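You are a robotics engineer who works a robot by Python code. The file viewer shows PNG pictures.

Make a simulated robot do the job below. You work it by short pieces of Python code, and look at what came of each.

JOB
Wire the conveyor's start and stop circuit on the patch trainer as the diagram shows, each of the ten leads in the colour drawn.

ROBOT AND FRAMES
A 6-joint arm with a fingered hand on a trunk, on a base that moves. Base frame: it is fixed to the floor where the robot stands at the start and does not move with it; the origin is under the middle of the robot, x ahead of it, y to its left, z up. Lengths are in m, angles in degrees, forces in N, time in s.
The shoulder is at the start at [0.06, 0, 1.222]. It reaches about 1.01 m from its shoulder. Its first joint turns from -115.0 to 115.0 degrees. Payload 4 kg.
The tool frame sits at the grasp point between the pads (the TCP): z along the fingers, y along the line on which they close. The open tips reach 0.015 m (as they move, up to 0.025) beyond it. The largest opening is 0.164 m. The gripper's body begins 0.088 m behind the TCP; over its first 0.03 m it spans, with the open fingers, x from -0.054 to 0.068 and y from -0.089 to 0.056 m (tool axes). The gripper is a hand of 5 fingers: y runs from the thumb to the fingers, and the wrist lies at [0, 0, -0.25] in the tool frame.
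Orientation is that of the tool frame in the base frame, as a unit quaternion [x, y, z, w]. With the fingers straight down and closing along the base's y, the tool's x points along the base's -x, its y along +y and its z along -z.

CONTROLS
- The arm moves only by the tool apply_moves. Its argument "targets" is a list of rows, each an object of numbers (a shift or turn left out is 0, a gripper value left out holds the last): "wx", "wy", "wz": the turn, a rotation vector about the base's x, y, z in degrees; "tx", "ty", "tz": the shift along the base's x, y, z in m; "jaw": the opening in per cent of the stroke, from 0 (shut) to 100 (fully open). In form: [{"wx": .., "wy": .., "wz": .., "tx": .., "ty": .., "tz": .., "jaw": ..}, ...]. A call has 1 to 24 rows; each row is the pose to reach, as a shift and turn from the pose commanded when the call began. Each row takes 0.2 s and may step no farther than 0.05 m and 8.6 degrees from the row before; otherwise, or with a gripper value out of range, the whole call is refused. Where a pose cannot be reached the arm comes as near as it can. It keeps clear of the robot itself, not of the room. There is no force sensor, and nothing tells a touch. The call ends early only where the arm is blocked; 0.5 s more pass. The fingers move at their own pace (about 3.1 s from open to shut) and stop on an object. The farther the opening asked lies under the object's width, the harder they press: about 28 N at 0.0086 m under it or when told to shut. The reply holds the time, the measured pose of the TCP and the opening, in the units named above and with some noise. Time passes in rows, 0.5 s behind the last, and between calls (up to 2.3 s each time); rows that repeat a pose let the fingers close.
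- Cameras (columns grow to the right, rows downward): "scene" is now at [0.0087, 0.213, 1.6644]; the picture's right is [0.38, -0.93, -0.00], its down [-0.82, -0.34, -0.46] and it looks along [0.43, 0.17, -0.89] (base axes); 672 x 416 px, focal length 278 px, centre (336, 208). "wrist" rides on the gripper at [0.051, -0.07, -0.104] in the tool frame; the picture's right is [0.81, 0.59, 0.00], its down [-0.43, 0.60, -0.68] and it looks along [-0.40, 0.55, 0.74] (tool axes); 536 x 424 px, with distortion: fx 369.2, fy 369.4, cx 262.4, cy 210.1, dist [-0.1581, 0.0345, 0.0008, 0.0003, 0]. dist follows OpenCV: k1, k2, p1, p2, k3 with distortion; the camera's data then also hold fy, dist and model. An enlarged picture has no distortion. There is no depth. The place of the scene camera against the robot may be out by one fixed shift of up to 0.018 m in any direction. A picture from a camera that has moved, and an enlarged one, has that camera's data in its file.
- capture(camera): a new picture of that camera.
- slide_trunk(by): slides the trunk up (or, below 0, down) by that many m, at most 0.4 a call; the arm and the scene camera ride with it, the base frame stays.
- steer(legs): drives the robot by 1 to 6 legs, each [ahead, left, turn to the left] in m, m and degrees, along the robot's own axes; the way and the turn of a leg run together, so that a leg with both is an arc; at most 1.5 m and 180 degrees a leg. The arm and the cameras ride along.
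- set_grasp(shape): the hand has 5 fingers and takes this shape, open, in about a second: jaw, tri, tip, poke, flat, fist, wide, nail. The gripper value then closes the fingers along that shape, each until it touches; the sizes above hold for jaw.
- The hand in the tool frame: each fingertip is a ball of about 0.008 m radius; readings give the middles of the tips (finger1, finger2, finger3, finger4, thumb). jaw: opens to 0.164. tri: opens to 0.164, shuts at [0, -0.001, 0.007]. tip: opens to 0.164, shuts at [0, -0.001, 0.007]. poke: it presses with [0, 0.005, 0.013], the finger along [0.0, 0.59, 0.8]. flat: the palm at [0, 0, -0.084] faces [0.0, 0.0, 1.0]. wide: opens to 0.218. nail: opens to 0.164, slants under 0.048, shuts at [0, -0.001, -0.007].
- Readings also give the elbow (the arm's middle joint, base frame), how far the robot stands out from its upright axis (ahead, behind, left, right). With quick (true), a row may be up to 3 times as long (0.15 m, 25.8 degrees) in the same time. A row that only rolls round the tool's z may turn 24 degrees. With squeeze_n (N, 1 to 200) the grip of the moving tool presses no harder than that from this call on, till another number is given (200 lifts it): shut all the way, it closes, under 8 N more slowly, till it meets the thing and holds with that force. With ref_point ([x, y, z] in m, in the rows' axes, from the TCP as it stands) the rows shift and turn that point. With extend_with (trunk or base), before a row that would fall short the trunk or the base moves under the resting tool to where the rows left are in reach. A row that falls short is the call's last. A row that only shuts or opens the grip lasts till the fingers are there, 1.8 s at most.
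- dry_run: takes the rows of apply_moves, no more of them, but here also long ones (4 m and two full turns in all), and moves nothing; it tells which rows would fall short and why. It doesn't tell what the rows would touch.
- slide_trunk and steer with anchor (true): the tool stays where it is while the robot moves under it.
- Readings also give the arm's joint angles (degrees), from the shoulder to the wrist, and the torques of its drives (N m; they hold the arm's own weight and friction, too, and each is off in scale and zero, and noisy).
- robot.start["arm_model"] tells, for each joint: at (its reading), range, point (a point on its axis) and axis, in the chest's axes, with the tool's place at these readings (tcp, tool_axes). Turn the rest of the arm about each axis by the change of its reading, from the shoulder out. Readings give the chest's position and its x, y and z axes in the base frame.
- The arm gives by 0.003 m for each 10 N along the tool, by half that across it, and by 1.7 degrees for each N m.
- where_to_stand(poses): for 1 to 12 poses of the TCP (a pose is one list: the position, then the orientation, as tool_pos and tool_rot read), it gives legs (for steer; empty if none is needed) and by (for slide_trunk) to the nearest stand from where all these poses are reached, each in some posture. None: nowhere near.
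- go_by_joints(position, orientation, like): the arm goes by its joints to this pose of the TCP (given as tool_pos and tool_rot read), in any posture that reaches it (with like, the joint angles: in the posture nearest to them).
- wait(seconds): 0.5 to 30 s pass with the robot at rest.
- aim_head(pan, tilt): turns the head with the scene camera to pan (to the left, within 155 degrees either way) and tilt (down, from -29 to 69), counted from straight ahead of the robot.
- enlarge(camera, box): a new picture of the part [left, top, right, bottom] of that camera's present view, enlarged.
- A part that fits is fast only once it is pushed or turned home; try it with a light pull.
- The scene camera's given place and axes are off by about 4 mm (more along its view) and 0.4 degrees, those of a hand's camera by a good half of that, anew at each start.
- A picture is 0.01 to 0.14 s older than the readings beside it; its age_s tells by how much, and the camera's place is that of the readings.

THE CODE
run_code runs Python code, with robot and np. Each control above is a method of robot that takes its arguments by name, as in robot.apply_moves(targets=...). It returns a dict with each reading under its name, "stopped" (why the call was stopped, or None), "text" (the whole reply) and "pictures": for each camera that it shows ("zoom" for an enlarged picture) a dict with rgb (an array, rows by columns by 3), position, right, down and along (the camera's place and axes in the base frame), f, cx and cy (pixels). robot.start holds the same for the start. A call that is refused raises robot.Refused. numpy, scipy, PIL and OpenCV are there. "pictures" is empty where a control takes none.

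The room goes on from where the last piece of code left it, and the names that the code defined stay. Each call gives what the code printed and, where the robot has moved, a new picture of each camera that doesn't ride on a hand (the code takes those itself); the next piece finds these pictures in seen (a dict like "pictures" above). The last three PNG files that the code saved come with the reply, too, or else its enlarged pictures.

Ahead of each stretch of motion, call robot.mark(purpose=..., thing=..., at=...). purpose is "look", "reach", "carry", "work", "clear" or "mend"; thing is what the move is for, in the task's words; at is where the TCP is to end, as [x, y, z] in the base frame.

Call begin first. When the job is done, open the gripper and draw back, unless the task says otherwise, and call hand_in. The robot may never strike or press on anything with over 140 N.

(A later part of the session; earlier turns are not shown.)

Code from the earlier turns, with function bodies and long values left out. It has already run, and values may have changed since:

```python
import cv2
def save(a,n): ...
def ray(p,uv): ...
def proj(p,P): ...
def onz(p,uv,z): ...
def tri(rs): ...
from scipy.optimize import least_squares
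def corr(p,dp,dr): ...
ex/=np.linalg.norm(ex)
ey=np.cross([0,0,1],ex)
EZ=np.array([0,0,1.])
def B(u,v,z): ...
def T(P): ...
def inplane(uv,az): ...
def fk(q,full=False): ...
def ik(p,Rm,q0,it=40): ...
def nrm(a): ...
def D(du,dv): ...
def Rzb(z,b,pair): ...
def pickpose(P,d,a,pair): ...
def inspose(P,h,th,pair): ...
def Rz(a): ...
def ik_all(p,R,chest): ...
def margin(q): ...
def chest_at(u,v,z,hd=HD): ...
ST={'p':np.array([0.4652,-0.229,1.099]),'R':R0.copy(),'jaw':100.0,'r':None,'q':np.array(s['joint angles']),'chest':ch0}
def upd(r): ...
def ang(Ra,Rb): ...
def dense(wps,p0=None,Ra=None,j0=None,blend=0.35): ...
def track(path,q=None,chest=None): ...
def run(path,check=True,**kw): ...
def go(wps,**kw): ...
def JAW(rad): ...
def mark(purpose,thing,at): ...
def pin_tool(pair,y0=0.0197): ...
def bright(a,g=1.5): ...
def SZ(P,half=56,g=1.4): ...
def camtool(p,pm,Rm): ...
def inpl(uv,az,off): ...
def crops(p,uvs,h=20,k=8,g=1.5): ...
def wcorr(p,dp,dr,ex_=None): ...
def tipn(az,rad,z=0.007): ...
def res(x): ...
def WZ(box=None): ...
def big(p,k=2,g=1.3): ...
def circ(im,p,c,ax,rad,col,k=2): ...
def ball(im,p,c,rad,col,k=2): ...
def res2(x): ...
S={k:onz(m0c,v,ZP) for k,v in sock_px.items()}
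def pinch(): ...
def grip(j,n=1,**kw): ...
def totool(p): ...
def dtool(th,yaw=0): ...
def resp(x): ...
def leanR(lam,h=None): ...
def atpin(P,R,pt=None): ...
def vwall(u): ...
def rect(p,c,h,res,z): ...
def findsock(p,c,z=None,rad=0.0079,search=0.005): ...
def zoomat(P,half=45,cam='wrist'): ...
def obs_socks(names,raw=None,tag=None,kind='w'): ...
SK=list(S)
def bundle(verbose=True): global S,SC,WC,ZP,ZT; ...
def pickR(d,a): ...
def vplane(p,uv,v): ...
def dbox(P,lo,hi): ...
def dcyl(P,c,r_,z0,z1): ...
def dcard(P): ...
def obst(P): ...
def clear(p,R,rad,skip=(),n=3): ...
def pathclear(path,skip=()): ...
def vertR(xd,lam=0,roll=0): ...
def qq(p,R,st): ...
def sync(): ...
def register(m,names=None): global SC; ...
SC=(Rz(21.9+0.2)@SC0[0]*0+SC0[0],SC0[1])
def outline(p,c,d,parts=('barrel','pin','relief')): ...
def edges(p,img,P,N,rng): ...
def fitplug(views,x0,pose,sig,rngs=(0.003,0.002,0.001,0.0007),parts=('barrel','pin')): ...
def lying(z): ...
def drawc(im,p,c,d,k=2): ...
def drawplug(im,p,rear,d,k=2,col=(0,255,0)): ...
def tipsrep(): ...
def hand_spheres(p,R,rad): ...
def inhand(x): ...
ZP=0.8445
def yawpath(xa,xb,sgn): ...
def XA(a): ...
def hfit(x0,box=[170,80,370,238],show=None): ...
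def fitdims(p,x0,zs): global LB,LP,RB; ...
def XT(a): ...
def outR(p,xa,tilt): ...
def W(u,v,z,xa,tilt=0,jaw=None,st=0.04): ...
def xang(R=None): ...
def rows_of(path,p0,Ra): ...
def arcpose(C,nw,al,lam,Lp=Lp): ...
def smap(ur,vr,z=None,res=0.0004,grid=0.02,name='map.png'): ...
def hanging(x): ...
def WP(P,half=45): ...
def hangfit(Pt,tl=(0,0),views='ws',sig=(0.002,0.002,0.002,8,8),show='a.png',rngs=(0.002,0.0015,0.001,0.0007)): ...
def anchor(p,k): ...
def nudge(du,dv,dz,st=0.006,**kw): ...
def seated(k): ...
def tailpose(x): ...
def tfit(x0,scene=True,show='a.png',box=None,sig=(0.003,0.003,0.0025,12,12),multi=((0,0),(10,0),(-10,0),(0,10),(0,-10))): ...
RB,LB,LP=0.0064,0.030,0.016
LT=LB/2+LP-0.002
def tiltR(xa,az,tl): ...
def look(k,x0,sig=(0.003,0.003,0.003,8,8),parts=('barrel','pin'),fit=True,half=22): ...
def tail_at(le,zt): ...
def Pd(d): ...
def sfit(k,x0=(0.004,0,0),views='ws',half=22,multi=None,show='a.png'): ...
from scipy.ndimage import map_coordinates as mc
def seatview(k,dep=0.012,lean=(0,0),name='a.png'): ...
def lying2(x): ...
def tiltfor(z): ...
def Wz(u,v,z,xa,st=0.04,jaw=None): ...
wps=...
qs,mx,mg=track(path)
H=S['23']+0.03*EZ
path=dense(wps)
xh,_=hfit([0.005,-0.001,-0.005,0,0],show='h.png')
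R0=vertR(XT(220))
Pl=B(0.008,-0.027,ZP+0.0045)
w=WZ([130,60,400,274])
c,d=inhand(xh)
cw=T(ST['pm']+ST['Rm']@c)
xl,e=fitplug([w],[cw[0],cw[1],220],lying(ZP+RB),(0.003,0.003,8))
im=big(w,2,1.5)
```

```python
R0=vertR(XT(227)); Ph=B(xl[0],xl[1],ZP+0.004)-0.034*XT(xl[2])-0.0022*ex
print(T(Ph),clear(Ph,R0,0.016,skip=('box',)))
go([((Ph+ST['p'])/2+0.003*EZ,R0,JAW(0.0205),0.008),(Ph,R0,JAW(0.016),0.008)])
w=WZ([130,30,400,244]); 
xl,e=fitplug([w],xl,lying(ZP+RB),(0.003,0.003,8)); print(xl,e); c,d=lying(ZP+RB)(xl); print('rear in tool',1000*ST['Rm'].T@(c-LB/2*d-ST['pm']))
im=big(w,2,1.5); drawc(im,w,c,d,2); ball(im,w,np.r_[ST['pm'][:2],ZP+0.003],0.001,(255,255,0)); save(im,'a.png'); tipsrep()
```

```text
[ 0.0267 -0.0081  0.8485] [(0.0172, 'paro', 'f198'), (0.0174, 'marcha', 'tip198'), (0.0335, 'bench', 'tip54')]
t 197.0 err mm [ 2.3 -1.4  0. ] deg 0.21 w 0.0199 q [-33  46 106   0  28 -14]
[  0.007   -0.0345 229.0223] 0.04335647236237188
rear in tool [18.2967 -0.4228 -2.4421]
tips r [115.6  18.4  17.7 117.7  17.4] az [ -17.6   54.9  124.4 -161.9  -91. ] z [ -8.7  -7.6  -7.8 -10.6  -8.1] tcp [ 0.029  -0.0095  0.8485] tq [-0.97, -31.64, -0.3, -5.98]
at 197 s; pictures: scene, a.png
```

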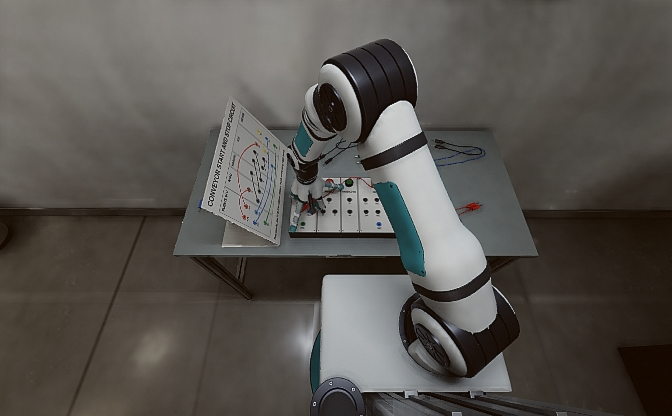

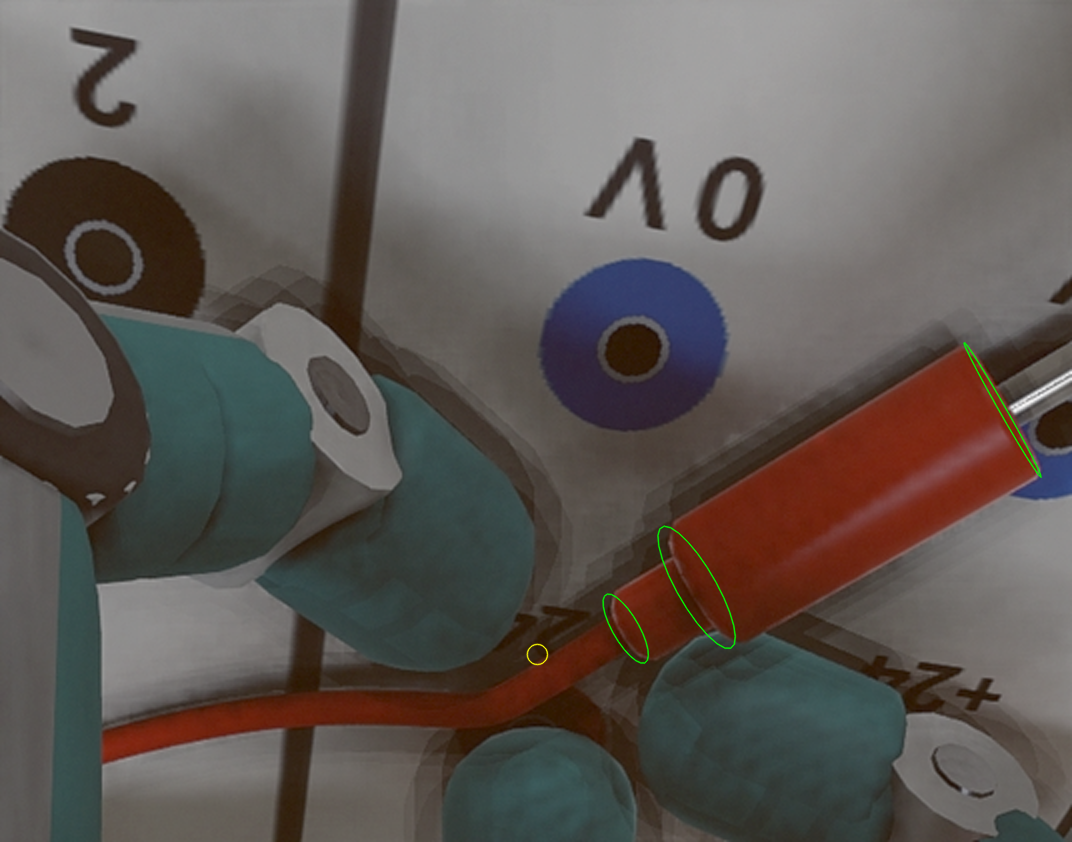

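```python
R0=ST['R'].copy(); p0=ST['p']-0.0012*EZ
run([(p0,R0,JAW(0.016)),(p0,R0,0)],squeeze_n=5); HOLD=True; tipsrep()
mark('carry','red lead, second plug',S['+24R']+0.05*EZ)
R1=tiltR(215,-54,10)
go([(p0+0.012*EZ,R0,0,0.006),(p0+0.035*EZ+0.008*ey,R0,0,0.012),(B(0.03,0.03,ZP+0.068),R1,0,0.015)])
tipsrep(); w=WZ(); save(big(w,2,1.5),'w.png')
```

```text
t 198.5 err mm [ 1.2 -0.7  1.9] deg 0.23 w 0.0 q [-33  46 106   0  28 -14]
tips r [115.6   7.2   8.  117.7   9.2] az [ -17.6   35.4  128.4 -161.9  -90. ] z [ -8.7  -4.   -4.8 -10.6  -4.7] tcp [ 0.0279 -0.0088  0.8492] tq [-0.83, -29.47, -0.33, -5.1]
t 200.8 err mm [ 1.9 -1.2  0.4] deg 0.43 w 0.0 q [-33  37 109 -13  26  10]
tips r [106.2   8.2   6.9 106.6   7.9] az [ -18.    39.5  135.  -162.1  -87.1] z [-1.4 -3.2 -3.9 -2.4 -5.1] tcp [0.0319 0.0288 0.9129] tq [-0.26, -29.9, -0.31, -7.37]
at 201 s; pictures: scene, w.png
```

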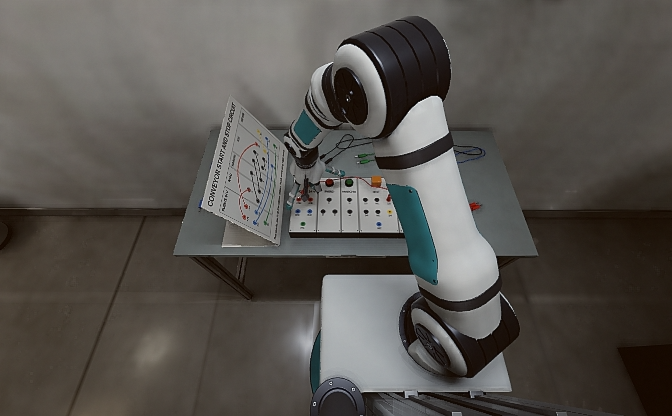

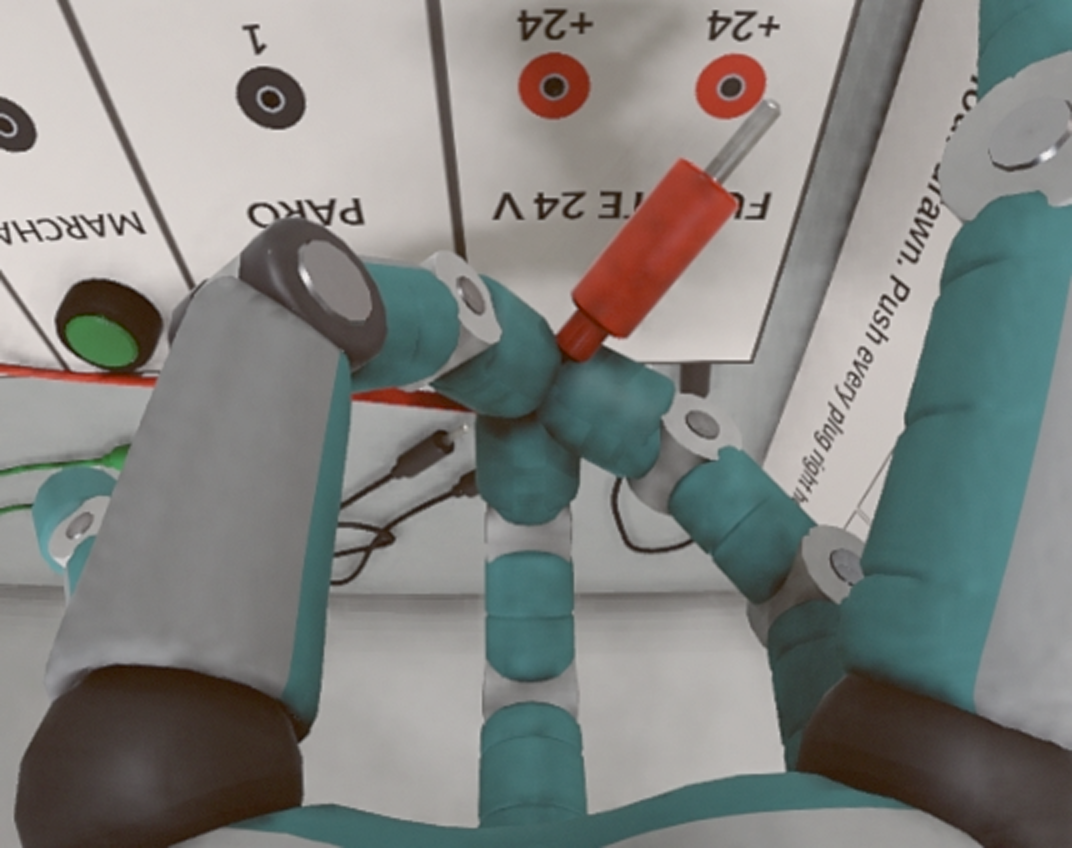

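```python
xt=tfit([0.0095,-0.002,0.0,15,-18],scene=False,box=[250,30,430,200],multi=((0,0),(12,0),(-12,0),(24,0)))
s=SZ(ST['pm'],30); save(big(s,1.5,1.6),'s.png')
```

```text
tail [ 7.6 -4.2 -0.9] droop,az [25.8 -9.7] e 0.054 tip [-0.0054 -0.0073  0.8844] lean u,v [-50.  -45.2]
at 201 s; pictures: a.png, s.png
```

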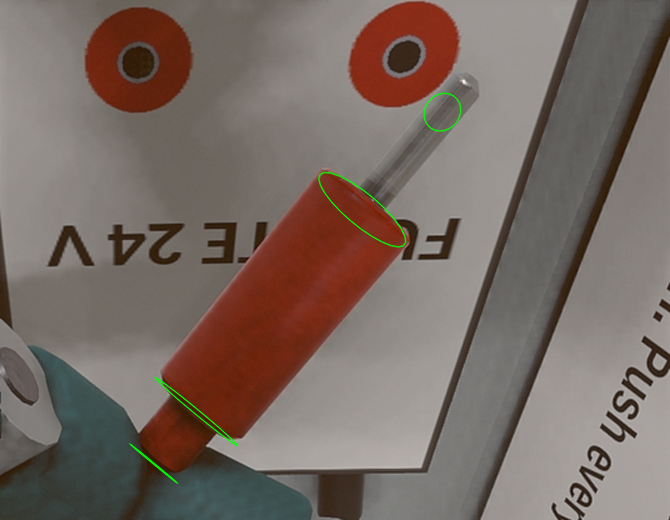

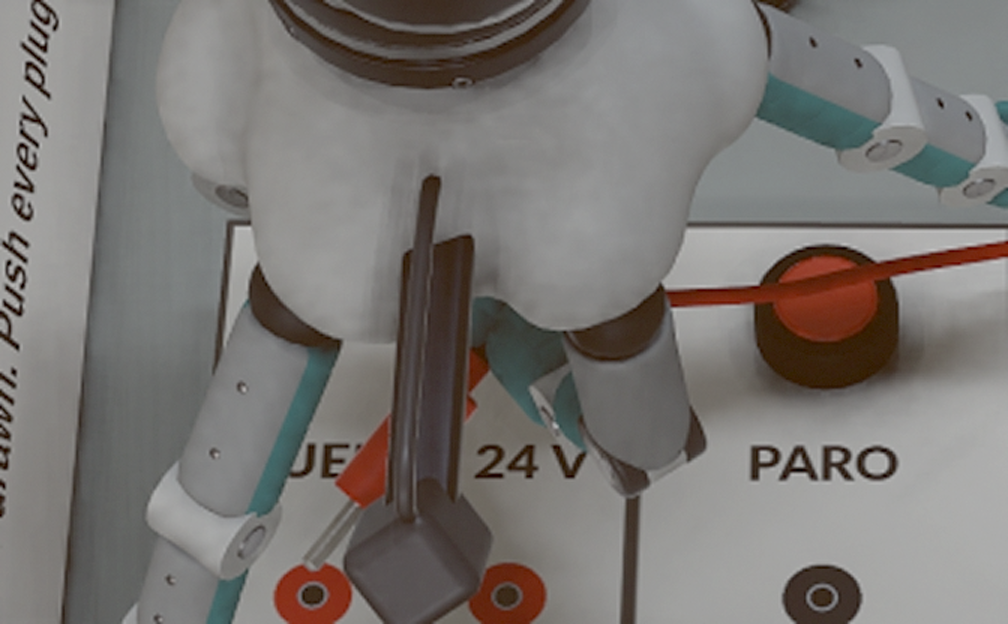

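```python
w=WZ([265,35,425,190]); save(big(w,2,1.5),'a.png'); wk=w
p0=corr(robot.capture(camera='scene')['pictures']['scene'],*SC)
print(proj(p0,B(0.457,0.174,0.8064)),proj(p0,B(0.2254,0.2033,0.8064)))
s=SZ(B(0.22,0.21,0.8064),10); save(big(s,1.5,1.5),'s.png')
print(w['f'],s['f'])
```

```text
[424.3114 168.3321] [364.0774 161.9603]
925.2 4454.4
at 201 s; pictures: a.png, s.png
```

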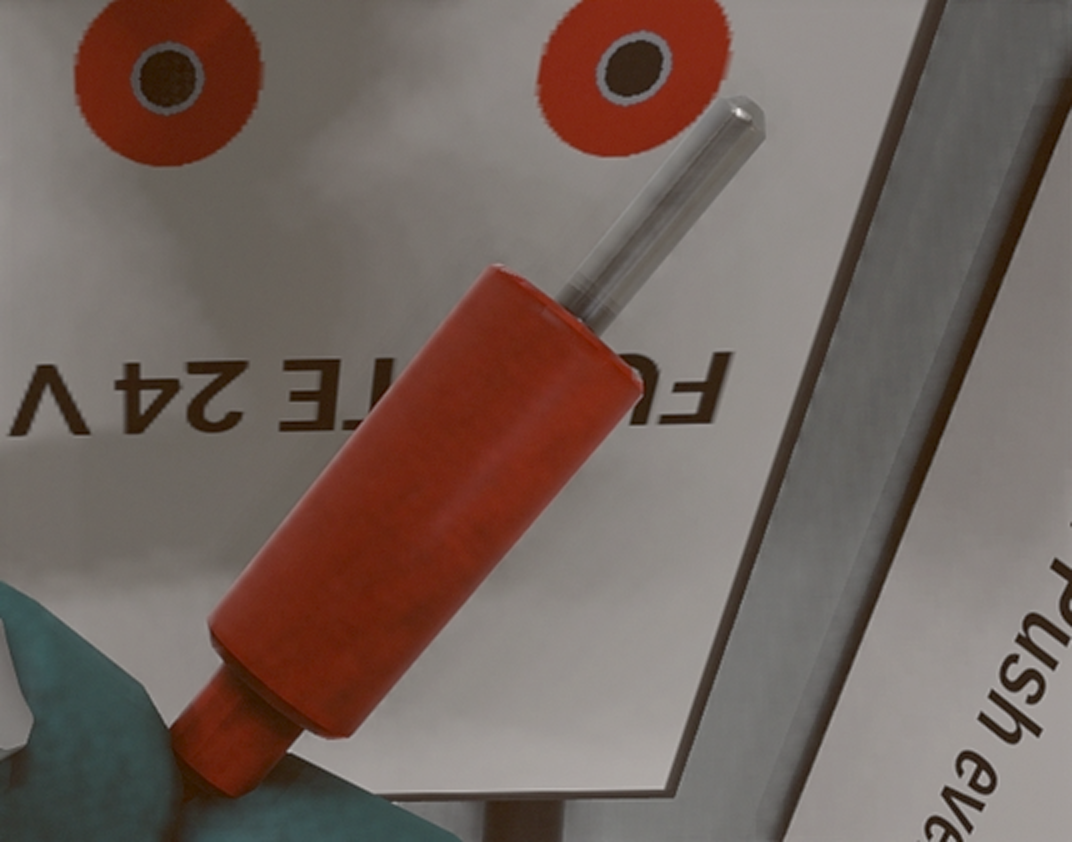

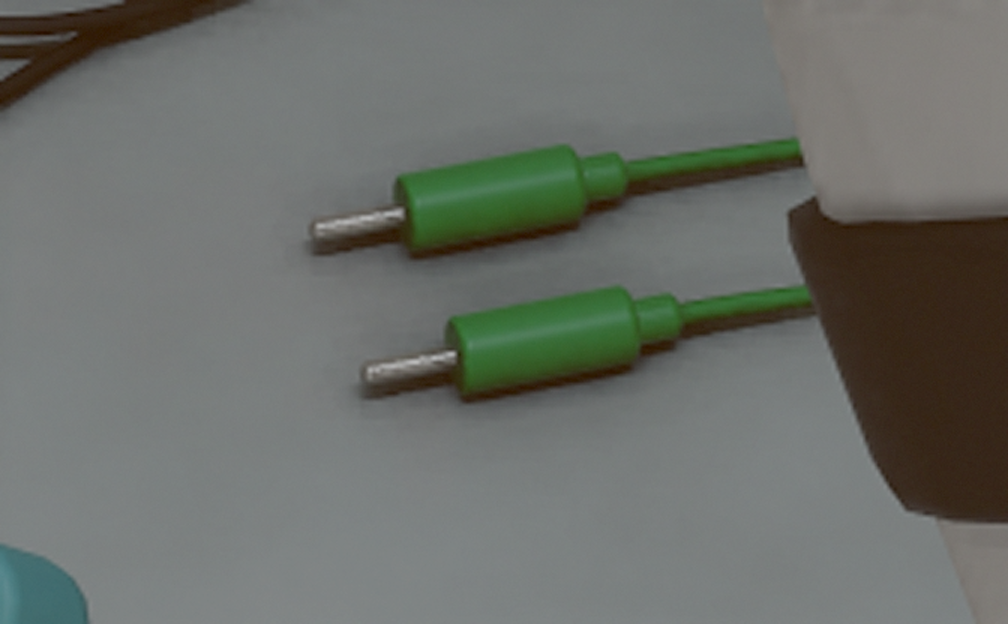

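```python
f15=lambda uv:(np.array(uv)+0.5)/1.5-0.5
for pts in ([(362,375),(456,358),(633,324),(677,315)],[(310,233),(403,215),(578,180),(622,171)]):
    Pq=[onz(s,f15(p),0.8064) for p in pts]; print([round(1000*np.linalg.norm(Pq[i+1]-Pq[i]),1) for i in range(3)])
f2=lambda uv:(np.array(uv)+0.5)/2-0.5
wt=totool(wk)
def ldist(p,uv,c,d):
    o,r=ray(p,uv); n=nrm(np.cross(r,d)); return (c-o)@n
def along(p,uv,c,d):
    o,r=ray(p,uv); A=np.c_[d,-r]; t=np.linalg.lstsq(A,o-c,rcond=None)[0]; return t[0]
L=[(212,624),(488,270)]; Rr=[(350,734),(642,391)]
def f(x):
    c,d=tailpose(x); return [abs(ldist(wt,f2(p),c,d))-0.0064 for p in L+Rr]+[along(wt,f2((268,690)),c,d)+0.015]
so=least_squares(f,[0.009,-0.003,0,20,-15],x_scale=[.001,.001,.001,1,1]); print(so.x,so.fun)
c,d=tailpose(so.x); print([round(1000*along(wt,f2(p),c,d),1) for p in[(754,106),(583,311),(268,690),(200,775)]],[round(1000*along(wt,f2(p),c,d),1) for p in L+Rr])
```

```text
[np.float64(15.9), np.float64(30.1), np.float64(7.6)]
[np.float64(16.0), np.float64(30.3), np.float64(7.7)]
[  0.0051   0.0018   0.0083   8.6624 -18.9692] [-0. -0.  0.  0. -0.]
[np.float64(33.1), np.float64(18.0), np.float64(-15.0), np.float64(-23.4)] [np.float64(-13.7), np.float64(16.3), np.float64(-13.6), np.float64(16.6)]
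at 201 s; pictures: none, as the robot has not moved
```

```python
from scipy.spatial import ConvexHull
PARTS={'barrel':[(-0.015,-0.001),(-0.014,0),(0.014,0),(0.015,-0.001)],'pin':[(0.015,0.002),(0.0303,0.002),(0.031,0.0013)],'relief':[(-0.015,0.0038),(-0.0223,0.0038),(-0.023,0.0031)]}
AA=np.linspace(0,2*np.pi,48,endpoint=False)
def mpts(part):
    return np.array([(t,r,np.cos(a),np.sin(a),1.0 if part=='barrel' else 0.0) for t,r in PARTS[part] for a in AA])
MP={k:mpts(k) for k in PARTS}
def place(M,c,d,ref,rb):
    e1=nrm(np.cross(d,ref)); e2=np.cross(d,e1); r=M[:,1]+M[:,4]*rb
    return c+M[:,:1]*d+r[:,None]*(M[:,2:3]*e1+M[:,3:4]*e2)
def hullpts(p,c,d,ref,rb,parts,sp=0.0016):
    pxm=np.linalg.norm(proj(p,c+0.001*nrm(np.cross(d,ref)))-proj(p,c))*1000; hulls={}; out=[]
    for k in PARTS:
        uv=proj(p,place(MP[k],c,d,ref,rb)); hulls[k]=(ConvexHull(uv).vertices,uv)
    for k in parts:
        vi,uv=hulls[k]; h=uv[vi]; seg=np.linalg.norm(np.roll(h,-1,0)-h,axis=1); cs=np.r_[0,np.cumsum(seg)]
        step=sp*pxm*(0.6 if k=='pin' else 1)
        for s_ in np.arange(step/2,cs[-1],step):
            i=np.searchsorted(cs,s_)-1; f=(s_-cs[i])/max(seg[i],1e-9); a,b=vi[i],vi[(i+1)%len(vi)]
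            t=(uv[b]-uv[a])/max(seg[i],1e-9); n=np.array([t[1],-t[0]]); q=uv[a]*(1-f)+uv[b]*f
            if n@(q-h.mean(0))<0: n=-n
            bad=False
            for k2,(v2,u2) in hulls.items():
                if k2!=k and cv2.pointPolygonTest(u2[v2].astype(np.float32),(float(q[0]+n[0]*0.0005*pxm),float(q[1]+n[1]*0.0005*pxm)),True)>-0.0006*pxm: bad=True
            if not bad: out.append((MP[k][a],MP[k][b],f,n,k))
    return out,pxm
def fit2(views,x0,pose,sig,rngs=(0.003,0.002,0.0012,0.0007),parts=('barrel','pin','relief'),rb0=0.00635,ret=False):
    x0=np.r_[x0,rb0]; sig=np.r_[sig,0.00012]; x=x0.copy(); ims=[]
    for p in views: ims.append(cv2.GaussianBlur(np.sqrt(p['rgb'].astype(np.float32)),(0,0),1.0))
    for rng in rngs:
        c,d=pose(x[:-1]); ob=[]; score=0
        for p,im in zip(views,ims):
            ref=nrm(c-p['position']); hp,pxm=hullpts(p,c,d,ref,x[-1],parts)
            A=np.array([h[0] for h in hp]);Bq=np.array([h[1] for h in hp]);f=np.array([h[2] for h in hp])[:,None];N=np.array([h[3] for h in hp])
            q=proj(p,place(A,c,d,ref,x[-1])*(1-f)+place(Bq,c,d,ref,x[-1])*f); ts=np.linspace(-rng,rng,41)*pxm
            uv=q[:,None]+ts[None,:,None]*N[:,None]; ins=(uv.min((1,2))>1)&(uv[...,0].max(1)<im.shape[1]-2)&(uv[...,1].max(1)<im.shape[0]-2)
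            pr=np.stack([mc(im[...,j],[uv[...,1],uv[...,0]],order=1) for j in range(3)],-1); g=np.linalg.norm(np.gradient(pr,axis=1),axis=2)/(ts[1]-ts[0])
            gw=g*np.exp(-0.5*(ts/pxm/rng)**2); i=np.argmax(gw[:,1:-1],1)+1; G=g[np.arange(len(i)),i]*ins
            Wt=np.clip(G/max(1e-6,np.percentile(G,40)),0,1); ob.append((A,Bq,f,N,uv[np.arange(len(i)),i],Wt,ref,pxm)); score+=np.mean(np.minimum(g[:,20]*ins,0.6))
        def res(y):
            c,d=pose(y[:-1]); r=[]
            for p,(A,Bq,f,N,tg,Wt,ref,pxm) in zip(views,ob):
                q=proj(p,place(A,c,d,ref,y[-1])*(1-f)+place(Bq,c,d,ref,y[-1])*f); z=((q-tg)*N).sum(1)/pxm/0.00015; k=max(1,rng/0.0007)
                r.append(Wt*np.sign(z)*k*np.sqrt(np.log1p((z/k)**2)))
            return np.r_[np.concatenate(r),(y-x0)/sig]
        so=least_squares(res,x,x_scale=sig*0.3); x=so.x
    return x[:-1],score,x[-1]
def draw2(im,p,c,d,k,rb=0.00635,col=(0,255,0)):
    ref=nrm(c-p['position'])
    for kk in PARTS:
        uv=proj(p,place(MP[kk],c,d,ref,rb)); cv2.polylines(im,[np.int32(((uv[ConvexHull(uv).vertices]+0.5)*k-0.5)*16)],True,col,1,cv2.LINE_AA,4)
for x0 in([0.008,-0.003,0,15,-15],[0.008,-0.003,0,28,-12],[0.008,-0.001,0.004,8,-19]):
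    x,sc,rb=fit2([wt],x0,tailpose,(0.005,0.005,0.005,15,15),rngs=(0.004,0.003,0.002,0.0012,0.0007,0.0005)); print(np.round(x[:3]*1000,1),np.round(x[3:],1),sc,rb)
im=big(wt,2,1.5); draw2(im,wt,*tailpose(x),2,rb); save(im,'a.png')
```

```text
[ 7.2 -2.   2.8] [ 14.7 -15.9] 0.5092013110561202 0.00635255180597802
[ 7.2 -2.1  2.7] [ 14.9 -15.7] 0.5114417538365933 0.006354986642131088
[ 7.3 -1.5  4. ] [ 11.  -17.7] 0.4921449850096681 0.0063447650137728965
at 201 s; pictures: a.png
```

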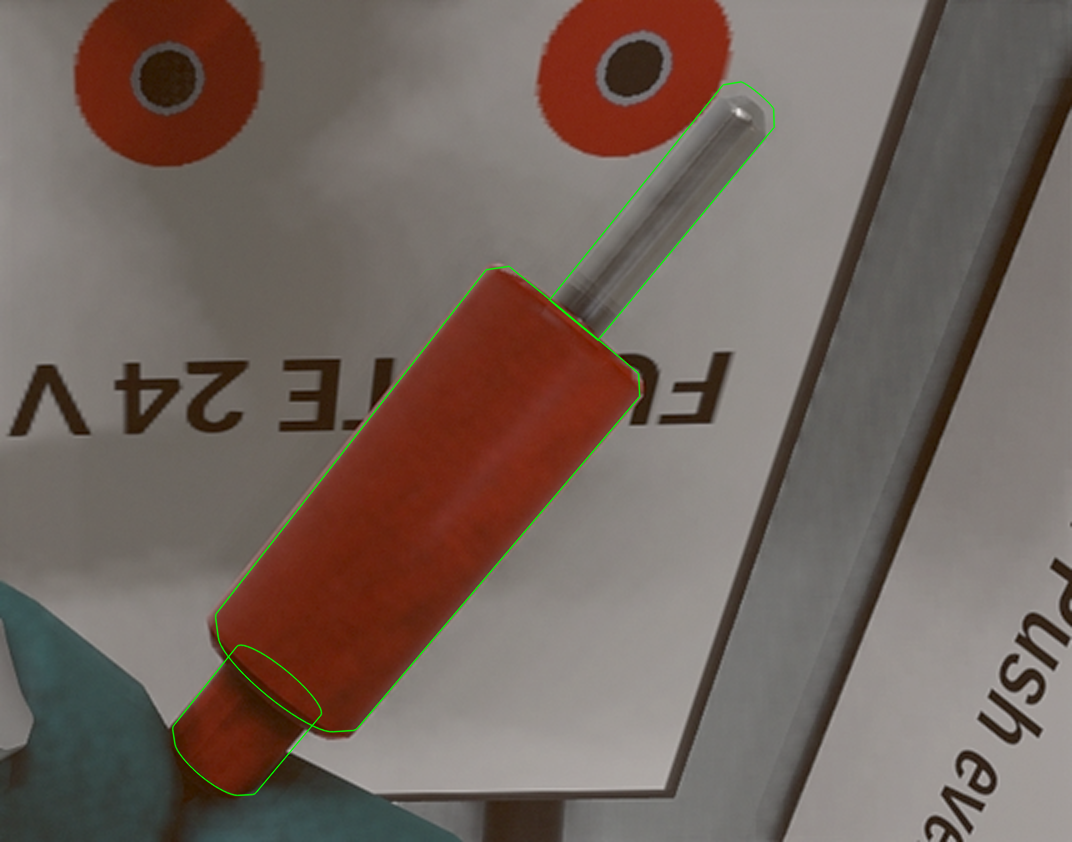

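```python
def kfit(p,x0,pose,sig,rear,front,tip,tail=None):
    def f(y):
        c,d=pose(y[:-1]); r=[]
        for pts,t in((rear,-0.0141),(front,0.0141)):
            for uv in pts: r+=[(abs(ldist(p,uv,c,d))-y[-1])/0.0001,(along(p,uv,c,d)-t)/0.0003]
        r+=[ldist(p,tip,c,d)/0.0002,(along(p,tip,c,d)-0.031)/0.0002]
        if tail is not None: r+=[(along(p,tail,c,d)+0.023)/0.0005]
        return np.r_[r,(y[:-1]-x0)/np.array(sig),(y[-1]-0.0064)/0.00015]
    so=least_squares(f,np.r_[x0,0.0064],x_scale=np.r_[sig,0.001]); return so.x,so.fun
y,r=kfit(wt,[0.008,-0.003,0,15,-15],tailpose,(0.005,0.005,0.005,15,15),[f2((210,626)),f2((350,734))],[f2((487,270)),f2((642,391))],f2((755,105)))
print(np.round(y[:3]*1000,1),np.round(y[3:5],1),y[5],np.round(r,1))
im=big(wt,2,1.5); draw2(im,wt,*tailpose(y[:5]),2,y[5]); save(im,'a.png')
```

```text
[ 7.3 -2.5  1.8] [ 14.1 -16.2] 0.00618569889408675 [-1.1 -1.1 -0.9  0.1  1.   0.4  0.2  1.4 -1.3 -0.6 -0.1  0.1  0.4 -0.1 -0.1 -1.4]
at 201 s; pictures: a.png
```

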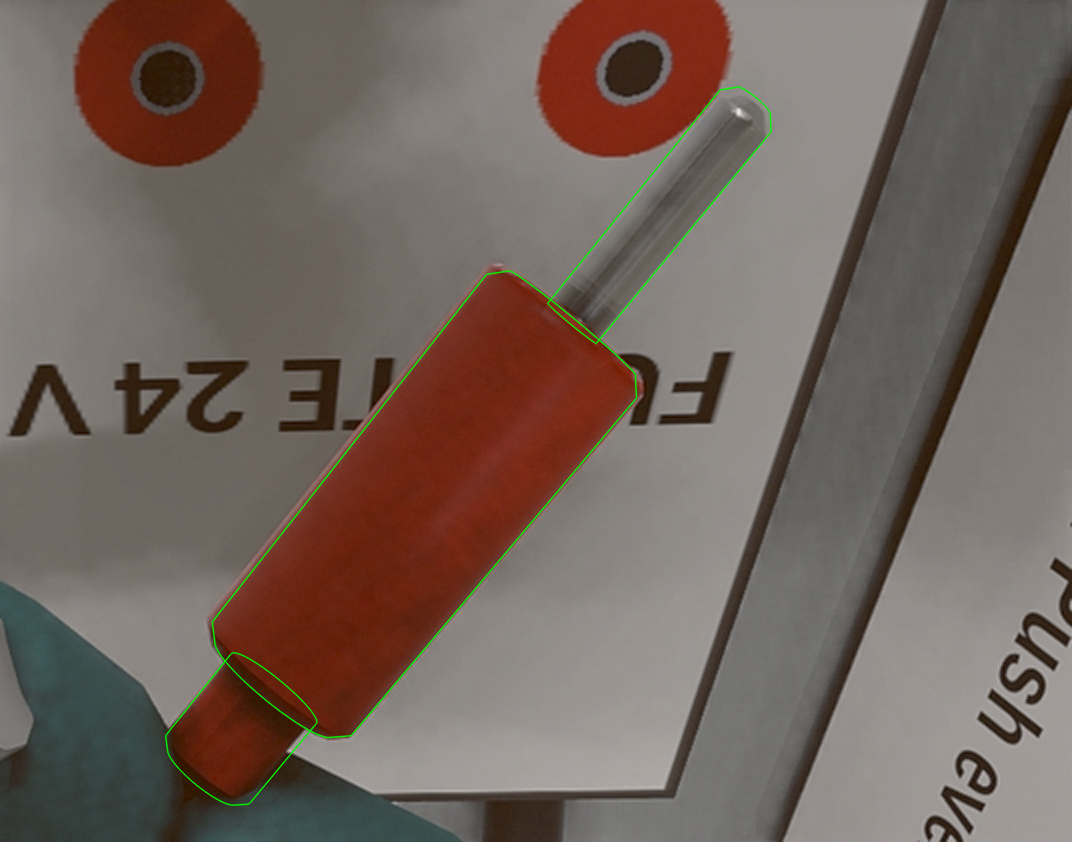

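```python
PARTS={'barrel':[(-0.0153,-0.0009),(-0.0144,0),(0.0146,0),(0.0155,-0.0009)],'pin':[(0.0155,0.0019),(0.0299,0.0019),(0.0307,0.0012)],'relief':[(-0.0153,0.0037),(-0.0221,0.0037),(-0.0228,0.0031)]}
MP={k:mpts(k) for k in PARTS}
CAMT=totool(WZ())['position']
def tipt(x): c,d=tailpose(x); return c+LT*d
def pre_pose(k,R,x,back,zt=0.002):
    t=tipt(x); return S[k]+zt*EZ-R@(t+back*nrm(t-CAMT))
def wbox(x,k=None,m=14):
    w0=totool(WZ()); c,d=tailpose(x); pts=[c+0.034*d,c-0.025*d,c]
    if k: pts.append(ST['Rm'].T@(S[k]-ST['pm']))
    uv=proj(w0,np.array(pts)); lo=uv.min(0)-m-18; hi=uv.max(0)+m+18; ce=(lo+hi)/2; hh=max((hi-lo)[1]/2,(hi-lo)[0]/2*424/536); hw=hh*536/424
    ce=np.array([np.clip(ce[0],hw,536-hw),np.clip(ce[1],hh,424-hh)])
    return [float(v) for v in(ce[0]-hw,ce[1]-hh,ce[0]+hw,ce[1]+hh)]
def ifit(x0,k=None,multi=((0,0),),sig=(0.003,0.003,0.003,12,12),show='a.png',parts=('barrel','pin','relief')):
    """plug in hand from the wrist camera; with k also the socket in the tool frame"""
    global SK
    w=WZ(wbox(x0,k)); wt=totool(w); best=None
    for a,b in multi:
        xi=np.array(x0,float); xi[3]+=a; xi[4]+=b
        r=fit2([wt],xi,tailpose,sig,rngs=(0.004,0.003,0.002,0.0012,0.0007,0.0005),parts=parts)
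        if best is None or r[1]>best[1]: best=r
    x,sc,rb=best; c,d=tailpose(x); im=big(w,2,1.5); draw2(im,wt,c,d,2,rb); dw=ST['Rm']@d
    print('tail',np.round(1000*x[:3],1),'droop,az',np.round(x[3:],1),'sc %.2f rb %.2f'%(sc,rb*1000),'lean %.1f dir %.0f'%(np.degrees(np.arccos(-dw[2])),np.degrees(np.arctan2(dw@ey,dw@ex))))
    if k:
        P,rad,e,ok=findsock(w,S[k]); SK=P; circ(im,w,P,EZ,0.008,(0,255,255),2); tw=ST['pm']+ST['Rm']@tipt(x); o=np.array(w['position']); hit=o+(tw-o)*(ZP+0.0015-o[2])/(tw-o)[2]
        print(' sock off',np.round(1000*(T(P)-T(S[k]))[:2],1),'r %.2f ok %.2f'%(rad*1000,ok),'| tip-sock',np.round(1000*(T(tw)-T(P)),1),'ray hit-sock',np.round(1000*(T(hit)-T(P))[:2],1),'tcp-sock',np.round(1000*(T(ST['pm'])-T(P)),1))
    if show: save(im,show)
    return x
xt=ifit([0.0073,-0.0023,0.0022,14.5,-16])
R1=tiltR(202,-16,8); P1=pre_pose('+24R',R1,xt,0.008)
Pc=pre_pose('+24R',R1,xt,-0.002); print(T(P1),clear(Pc,R1,0.008))
```

```text
tail [ 7.  -1.3  4.2] droop,az [ 10.4 -17.8] sc 0.58 rb 6.32 lean 71.6 dir -129
[0.0722 0.0379 0.8752] [(-0.0052, 'box', 'tip-18'), (0.0038, 'paro', 'f126'), (0.0066, 'marcha', 'tip198')]
at 201 s; pictures: a.png
```

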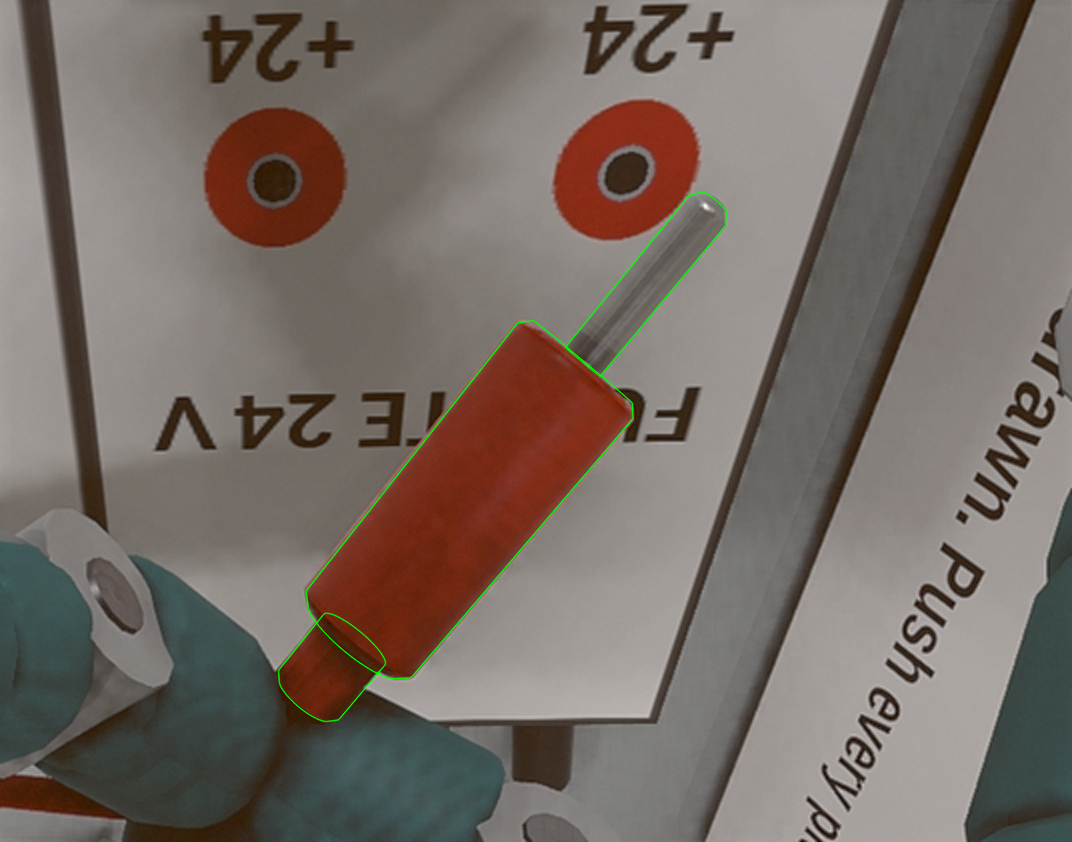

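```python
R0=vertR(XT(222)); Pl=B(0.026,-0.013,ZP+0.0035)
mark('mend','red lead, grip the cord farther back',Pl)
path=dense([(Pl+0.018*EZ,R0,0,0.022),(Pl,R0,0,0.008)]); print(pathclear(path,skip=('box',)))
run(path+[(Pl,R0,JAW(0.016))]); HOLD=False
def lfit(x0,z,box=[130,20,440,265],sig=(0.003,0.003,8),show='a.png'):
    w=WZ(box); x,sc,rb=fit2([w],x0,lying(z),sig,rngs=(0.005,0.003,0.002,0.0012,0.0007,0.0005)); c,d=lying(z)(x)
    print('plug',np.round(x,4),'sc %.2f rb %.2f'%(sc,1000*rb),'rear in tool',np.round(1000*ST['Rm'].T@(c-0.0153*d-ST['pm']),1),'tcp',np.round(T(ST['pm']),4))
    im=big(w,2,1.5); draw2(im,w,c,d,2,rb); ball(im,w,np.r_[ST['pm'][:2],z-0.002],0.001,(255,255,0)); ball(im,w,c-0.036*d,0.0007,(0,255,255))
    if show: save(im,show)
    return x
c,d=tailpose(xt); cw=T(ST['pm']+ST['Rm']@c)
xl=lfit([cw[0],cw[1],238],ZP+RB)
```

```text
[((0.0244, 'paro', 'tip198'), 2), ((0.0253, 'paro', 'tip198'), 1)]
t 203.0 err mm [ 1.3 -0.6  0.6] deg 0.33 w 0.0177 q [-33  46 106   0  28  -8]
plug [  0.0084  -0.0397 238.3453] sc 0.53 rb 6.24 rear in tool [16.7 -2.5 -2.3] tcp [ 0.0273 -0.0136  0.8486]
at 203 s; pictures: scene, a.png
```

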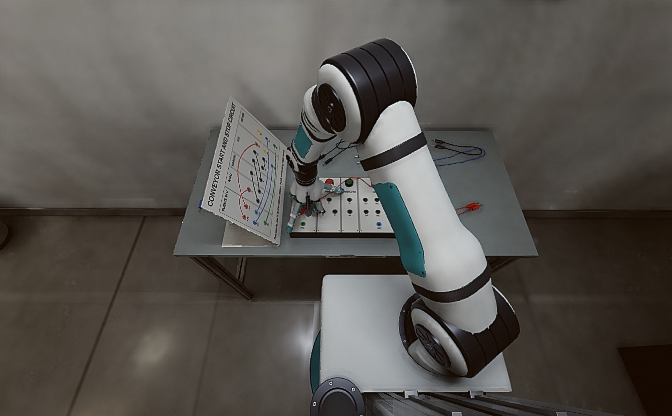

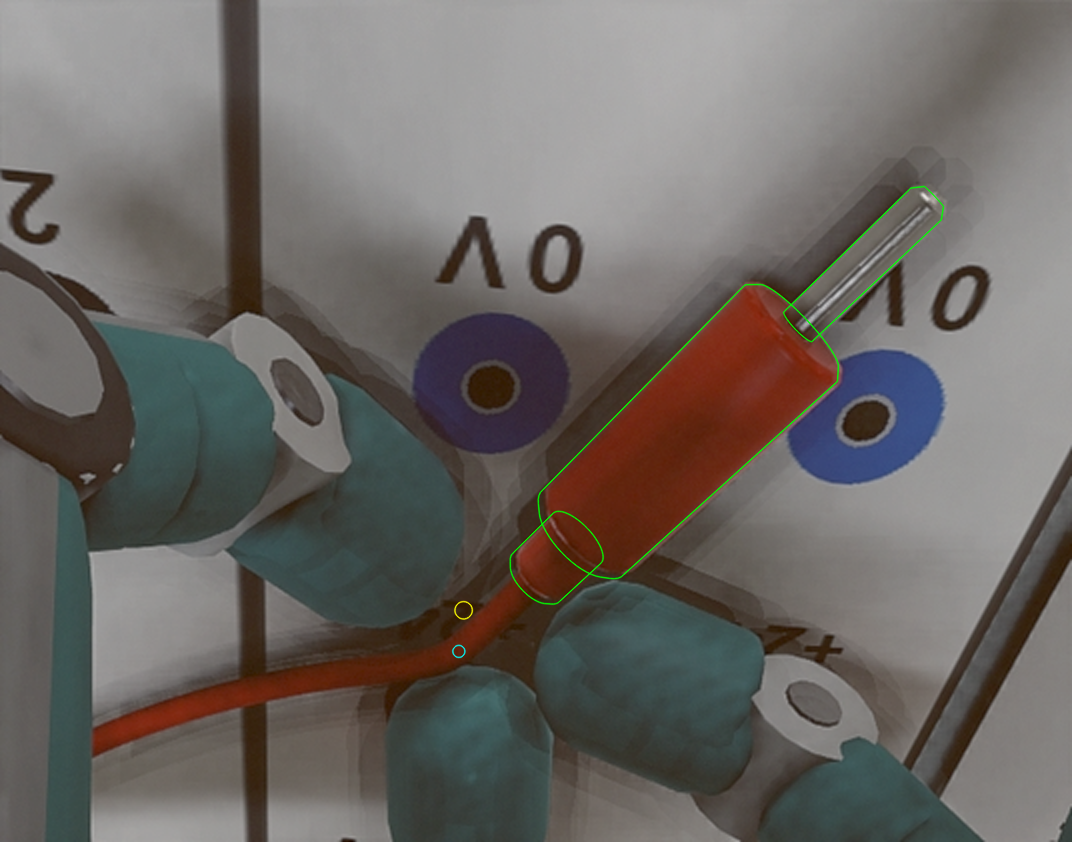

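```python
R0=ST['R'].copy(); p0=ST['p']+R0@np.array([-0.0065,0.002,0])-0.0005*EZ
mark('reach','red lead, cord behind the second plug',p0)
go([(p0,R0,None,0.004)])
xl=lfit(xl,ZP+RB)
```

```text
t 203.8 err mm [-0.  -0.   1.3] deg 0.33 w 0.0176 q [-32  46 106   0  28  -9]
plug [  0.0089  -0.0407 239.7107] sc 0.53 rb 6.21 rear in tool [23.1 -6.6 -2. ] tcp [ 0.0295 -0.0072  0.8488]
at 204 s; pictures: scene, a.png
```

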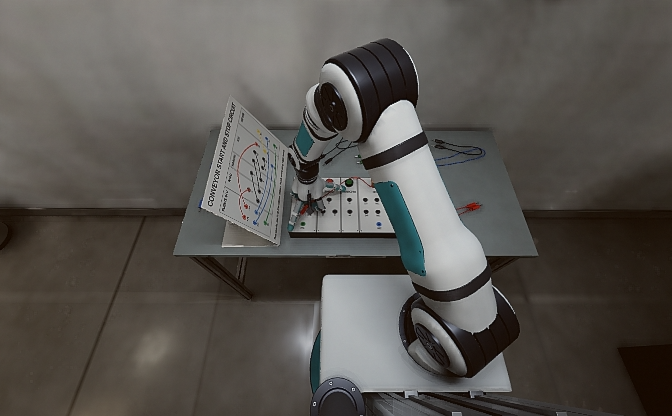

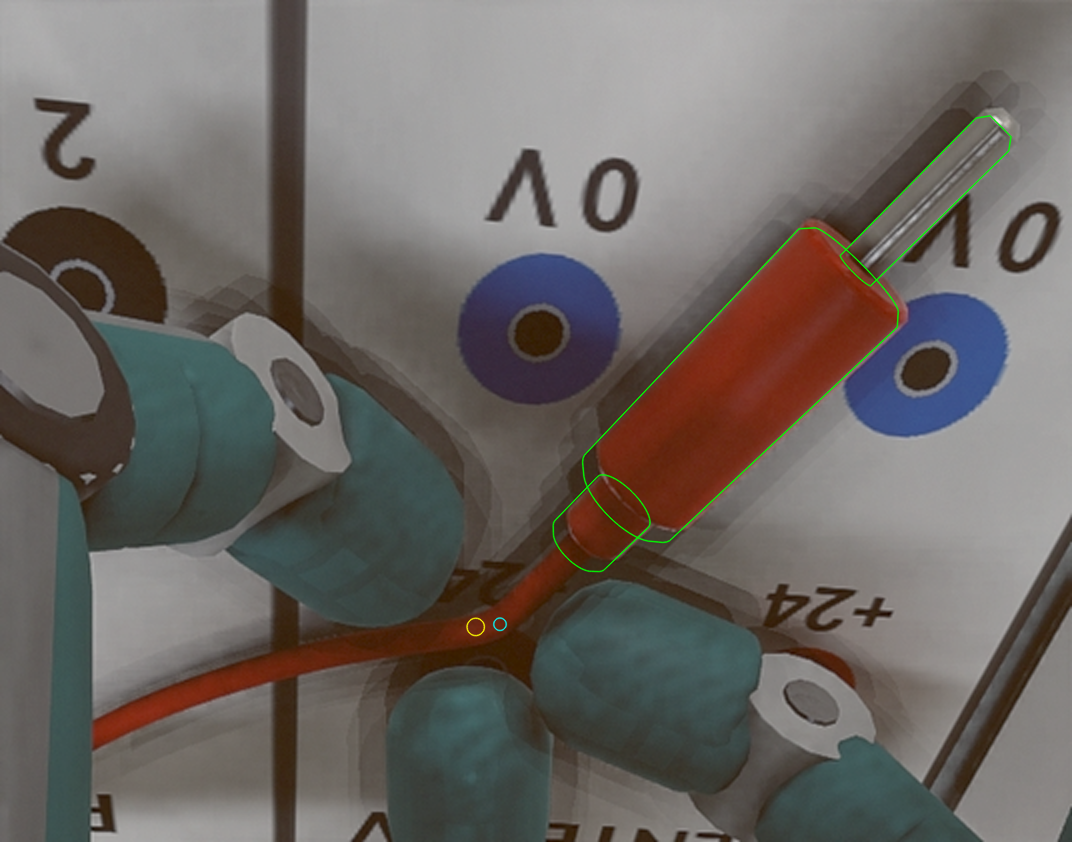

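```python
R0=ST['R'].copy(); p0=ST['p'].copy()
run([(p0,R0,0)],squeeze_n=5); HOLD=True; tipsrep()
mark('carry','red lead, second plug',S['+24R']+0.05*EZ)
R1=tiltR(205,-45,10)
go([(p0+0.012*EZ,R0,0,0.006),(p0+0.035*EZ+0.008*ey+0.004*ex,R0,0,0.012),(B(0.043,0.028,ZP+0.066),R1,0,0.015)])
tipsrep(); w=WZ(); save(big(w,2,1.5),'w.png')
```

```text
t 205.1 err mm [-1.  -0.8  1.4] deg 0.29 w 0.0 q [-32  46 106   0  28  -9]
tips r [118.4   6.9   7.6 118.5   7.5] az [ -17.8   39.7  137.1 -162.4  -86.2] z [ -9.9  -3.6  -3.6 -11.4  -4.8] tcp [ 0.0285 -0.008   0.8489] tq [-0.76, -27.94, -0.39, -4.73]
t 207.3 err mm [ 2.  -1.1  1.5] deg 0.25 w 0.0 q [-33  38 109 -16  28  22]
tips r [101.6   6.9   6.8 101.7   7.5] az [ -18.3   39.7  140.9 -162.1  -86.2] z [ 2.5 -3.6 -3.   2.3 -4.8] tcp [0.045  0.0269 0.912 ] tq [-1.04, -29.28, -0.25, -7.11]
at 207 s; pictures: scene, w.png
```

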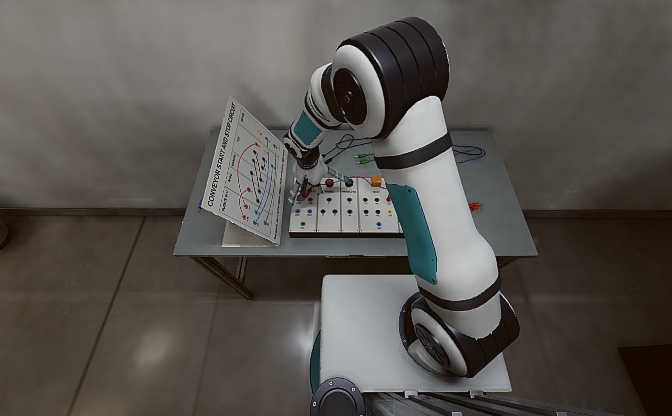

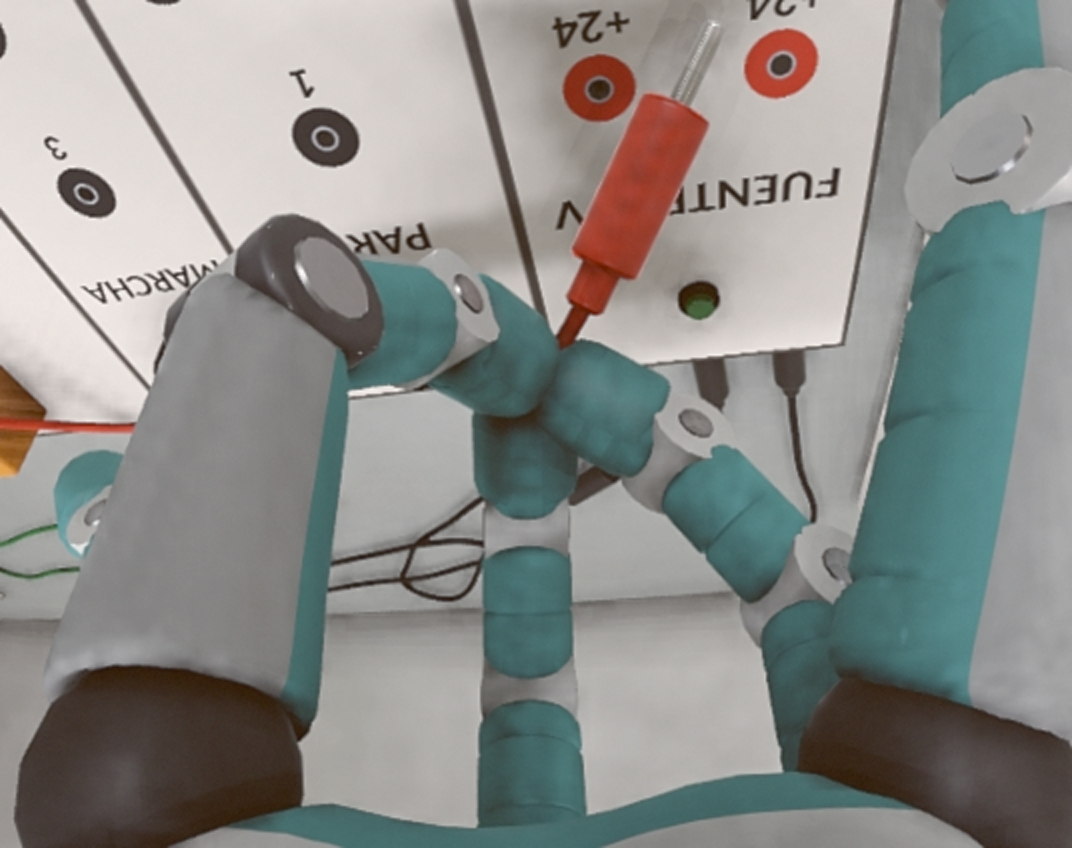

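```python
w=totool(WZ())
def guess(w,tail_uv,tip_uv,zt=0.003,away=True):
    o,r=ray(w,tail_uv); t=o+r*(zt-o[2])/r[2]; o,r=ray(w,tip_uv); b=(t-o)@r; h=np.sqrt(max(0,0.0537**2-np.linalg.norm(t-o-b*r)**2)); d=nrm(o+r*(b+(h if away else -h))-t)
    return np.r_[t,np.degrees(np.arcsin(d[2])),np.degrees(np.arctan2(d[1],d[0]))]
for zt in(-0.002,0.002,0.006):
    g=guess(w,f2((584,307)),f2((715,22)),zt); print(np.round(g,4)); xt=ifit(g,sig=(0.005,0.005,0.005,15,15))
```

```text
[  0.0179  -0.0126  -0.002   36.9348 -22.4773]
tail [13.5 -4.4 11.5] droop,az [ 23.2 -27.7] sc 0.55 rb 6.37 lean 57.5 dir -129
[  0.0166  -0.0102   0.002   33.1297 -24.2521]
tail [13.6 -4.8 10.7] droop,az [ 24.  -27.4] sc 0.55 rb 6.34 lean 56.7 dir -129
[  0.0153  -0.0077   0.006   28.6722 -26.1336]
tail [13.4 -3.9 12.7] droop,az [ 21.  -28.6] sc 0.56 rb 6.38 lean 59.7 dir -128
at 207 s; pictures: a.png
```

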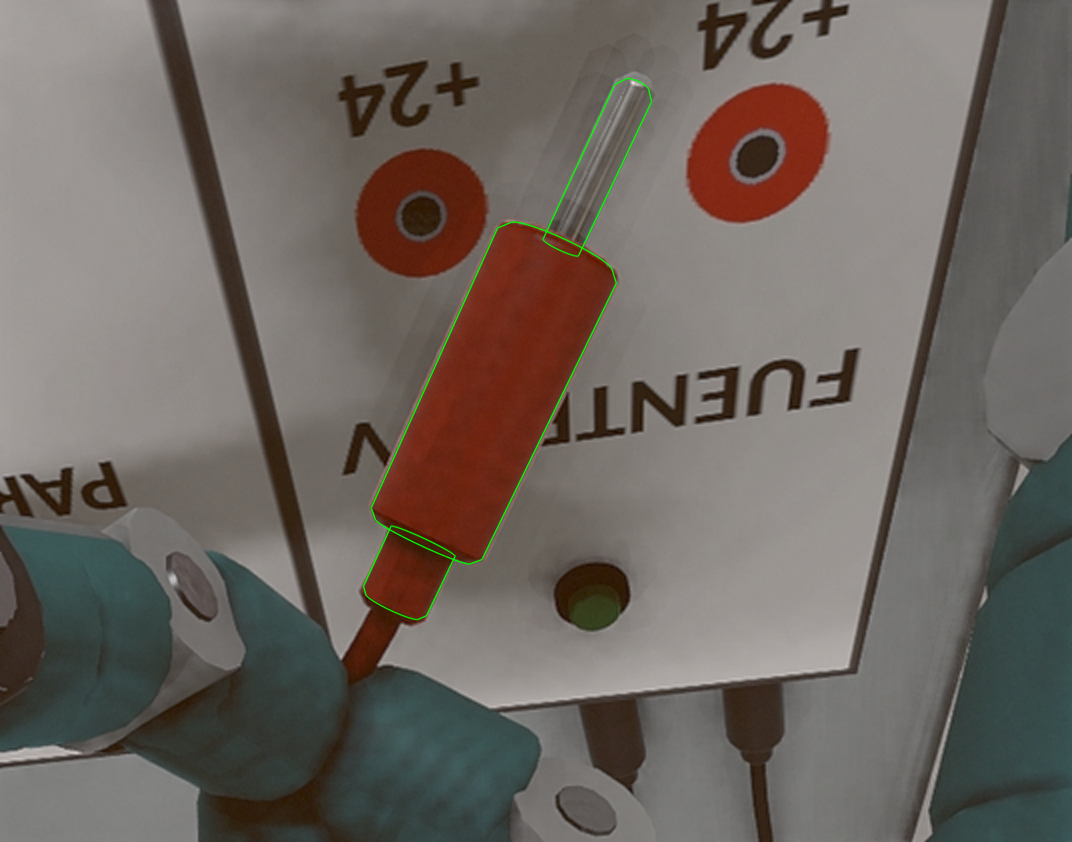

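```python
R1=tiltR(205,-28,8); R2=tiltR(205,-28,-35)
wps=[(B(0.05,0.03,ZP+0.09),tiltR(205,-28,-5),0,0.02),(B(0.06,0.03,ZP+0.125),R2,0,0.03)]
path=dense(wps); print(len(path),track(path)[1:],pathclear(path))
mark('work','red lead, bend the cord so the plug points down',wps[-1][0])
run(path)
w=WZ(); save(big(w,2,1.5),'w.png')
xt2=ifit([0.012,-0.005,0.009,45,-28],multi=((0,0),(12,0),(-12,0)))
```

```text
6 (np.float64(15.585542144288052), np.float64(9.8465582217205)) [((0.0548, 'marcha', 'tip198'), 0), ((0.0584, 'marcha', 'tip198'), 1)]
t 209.1 err mm [ 3.  -0.2  0.5] deg 0.26 w 0.0 q [-15  47  88  28  71 -25]
tail [12.1 -4.7  8. ] droop,az [ 35.6 -26.9] sc 0.55 rb 6.40 lean 89.2 dir -128
at 209 s; pictures: scene, w.png, a.png
```

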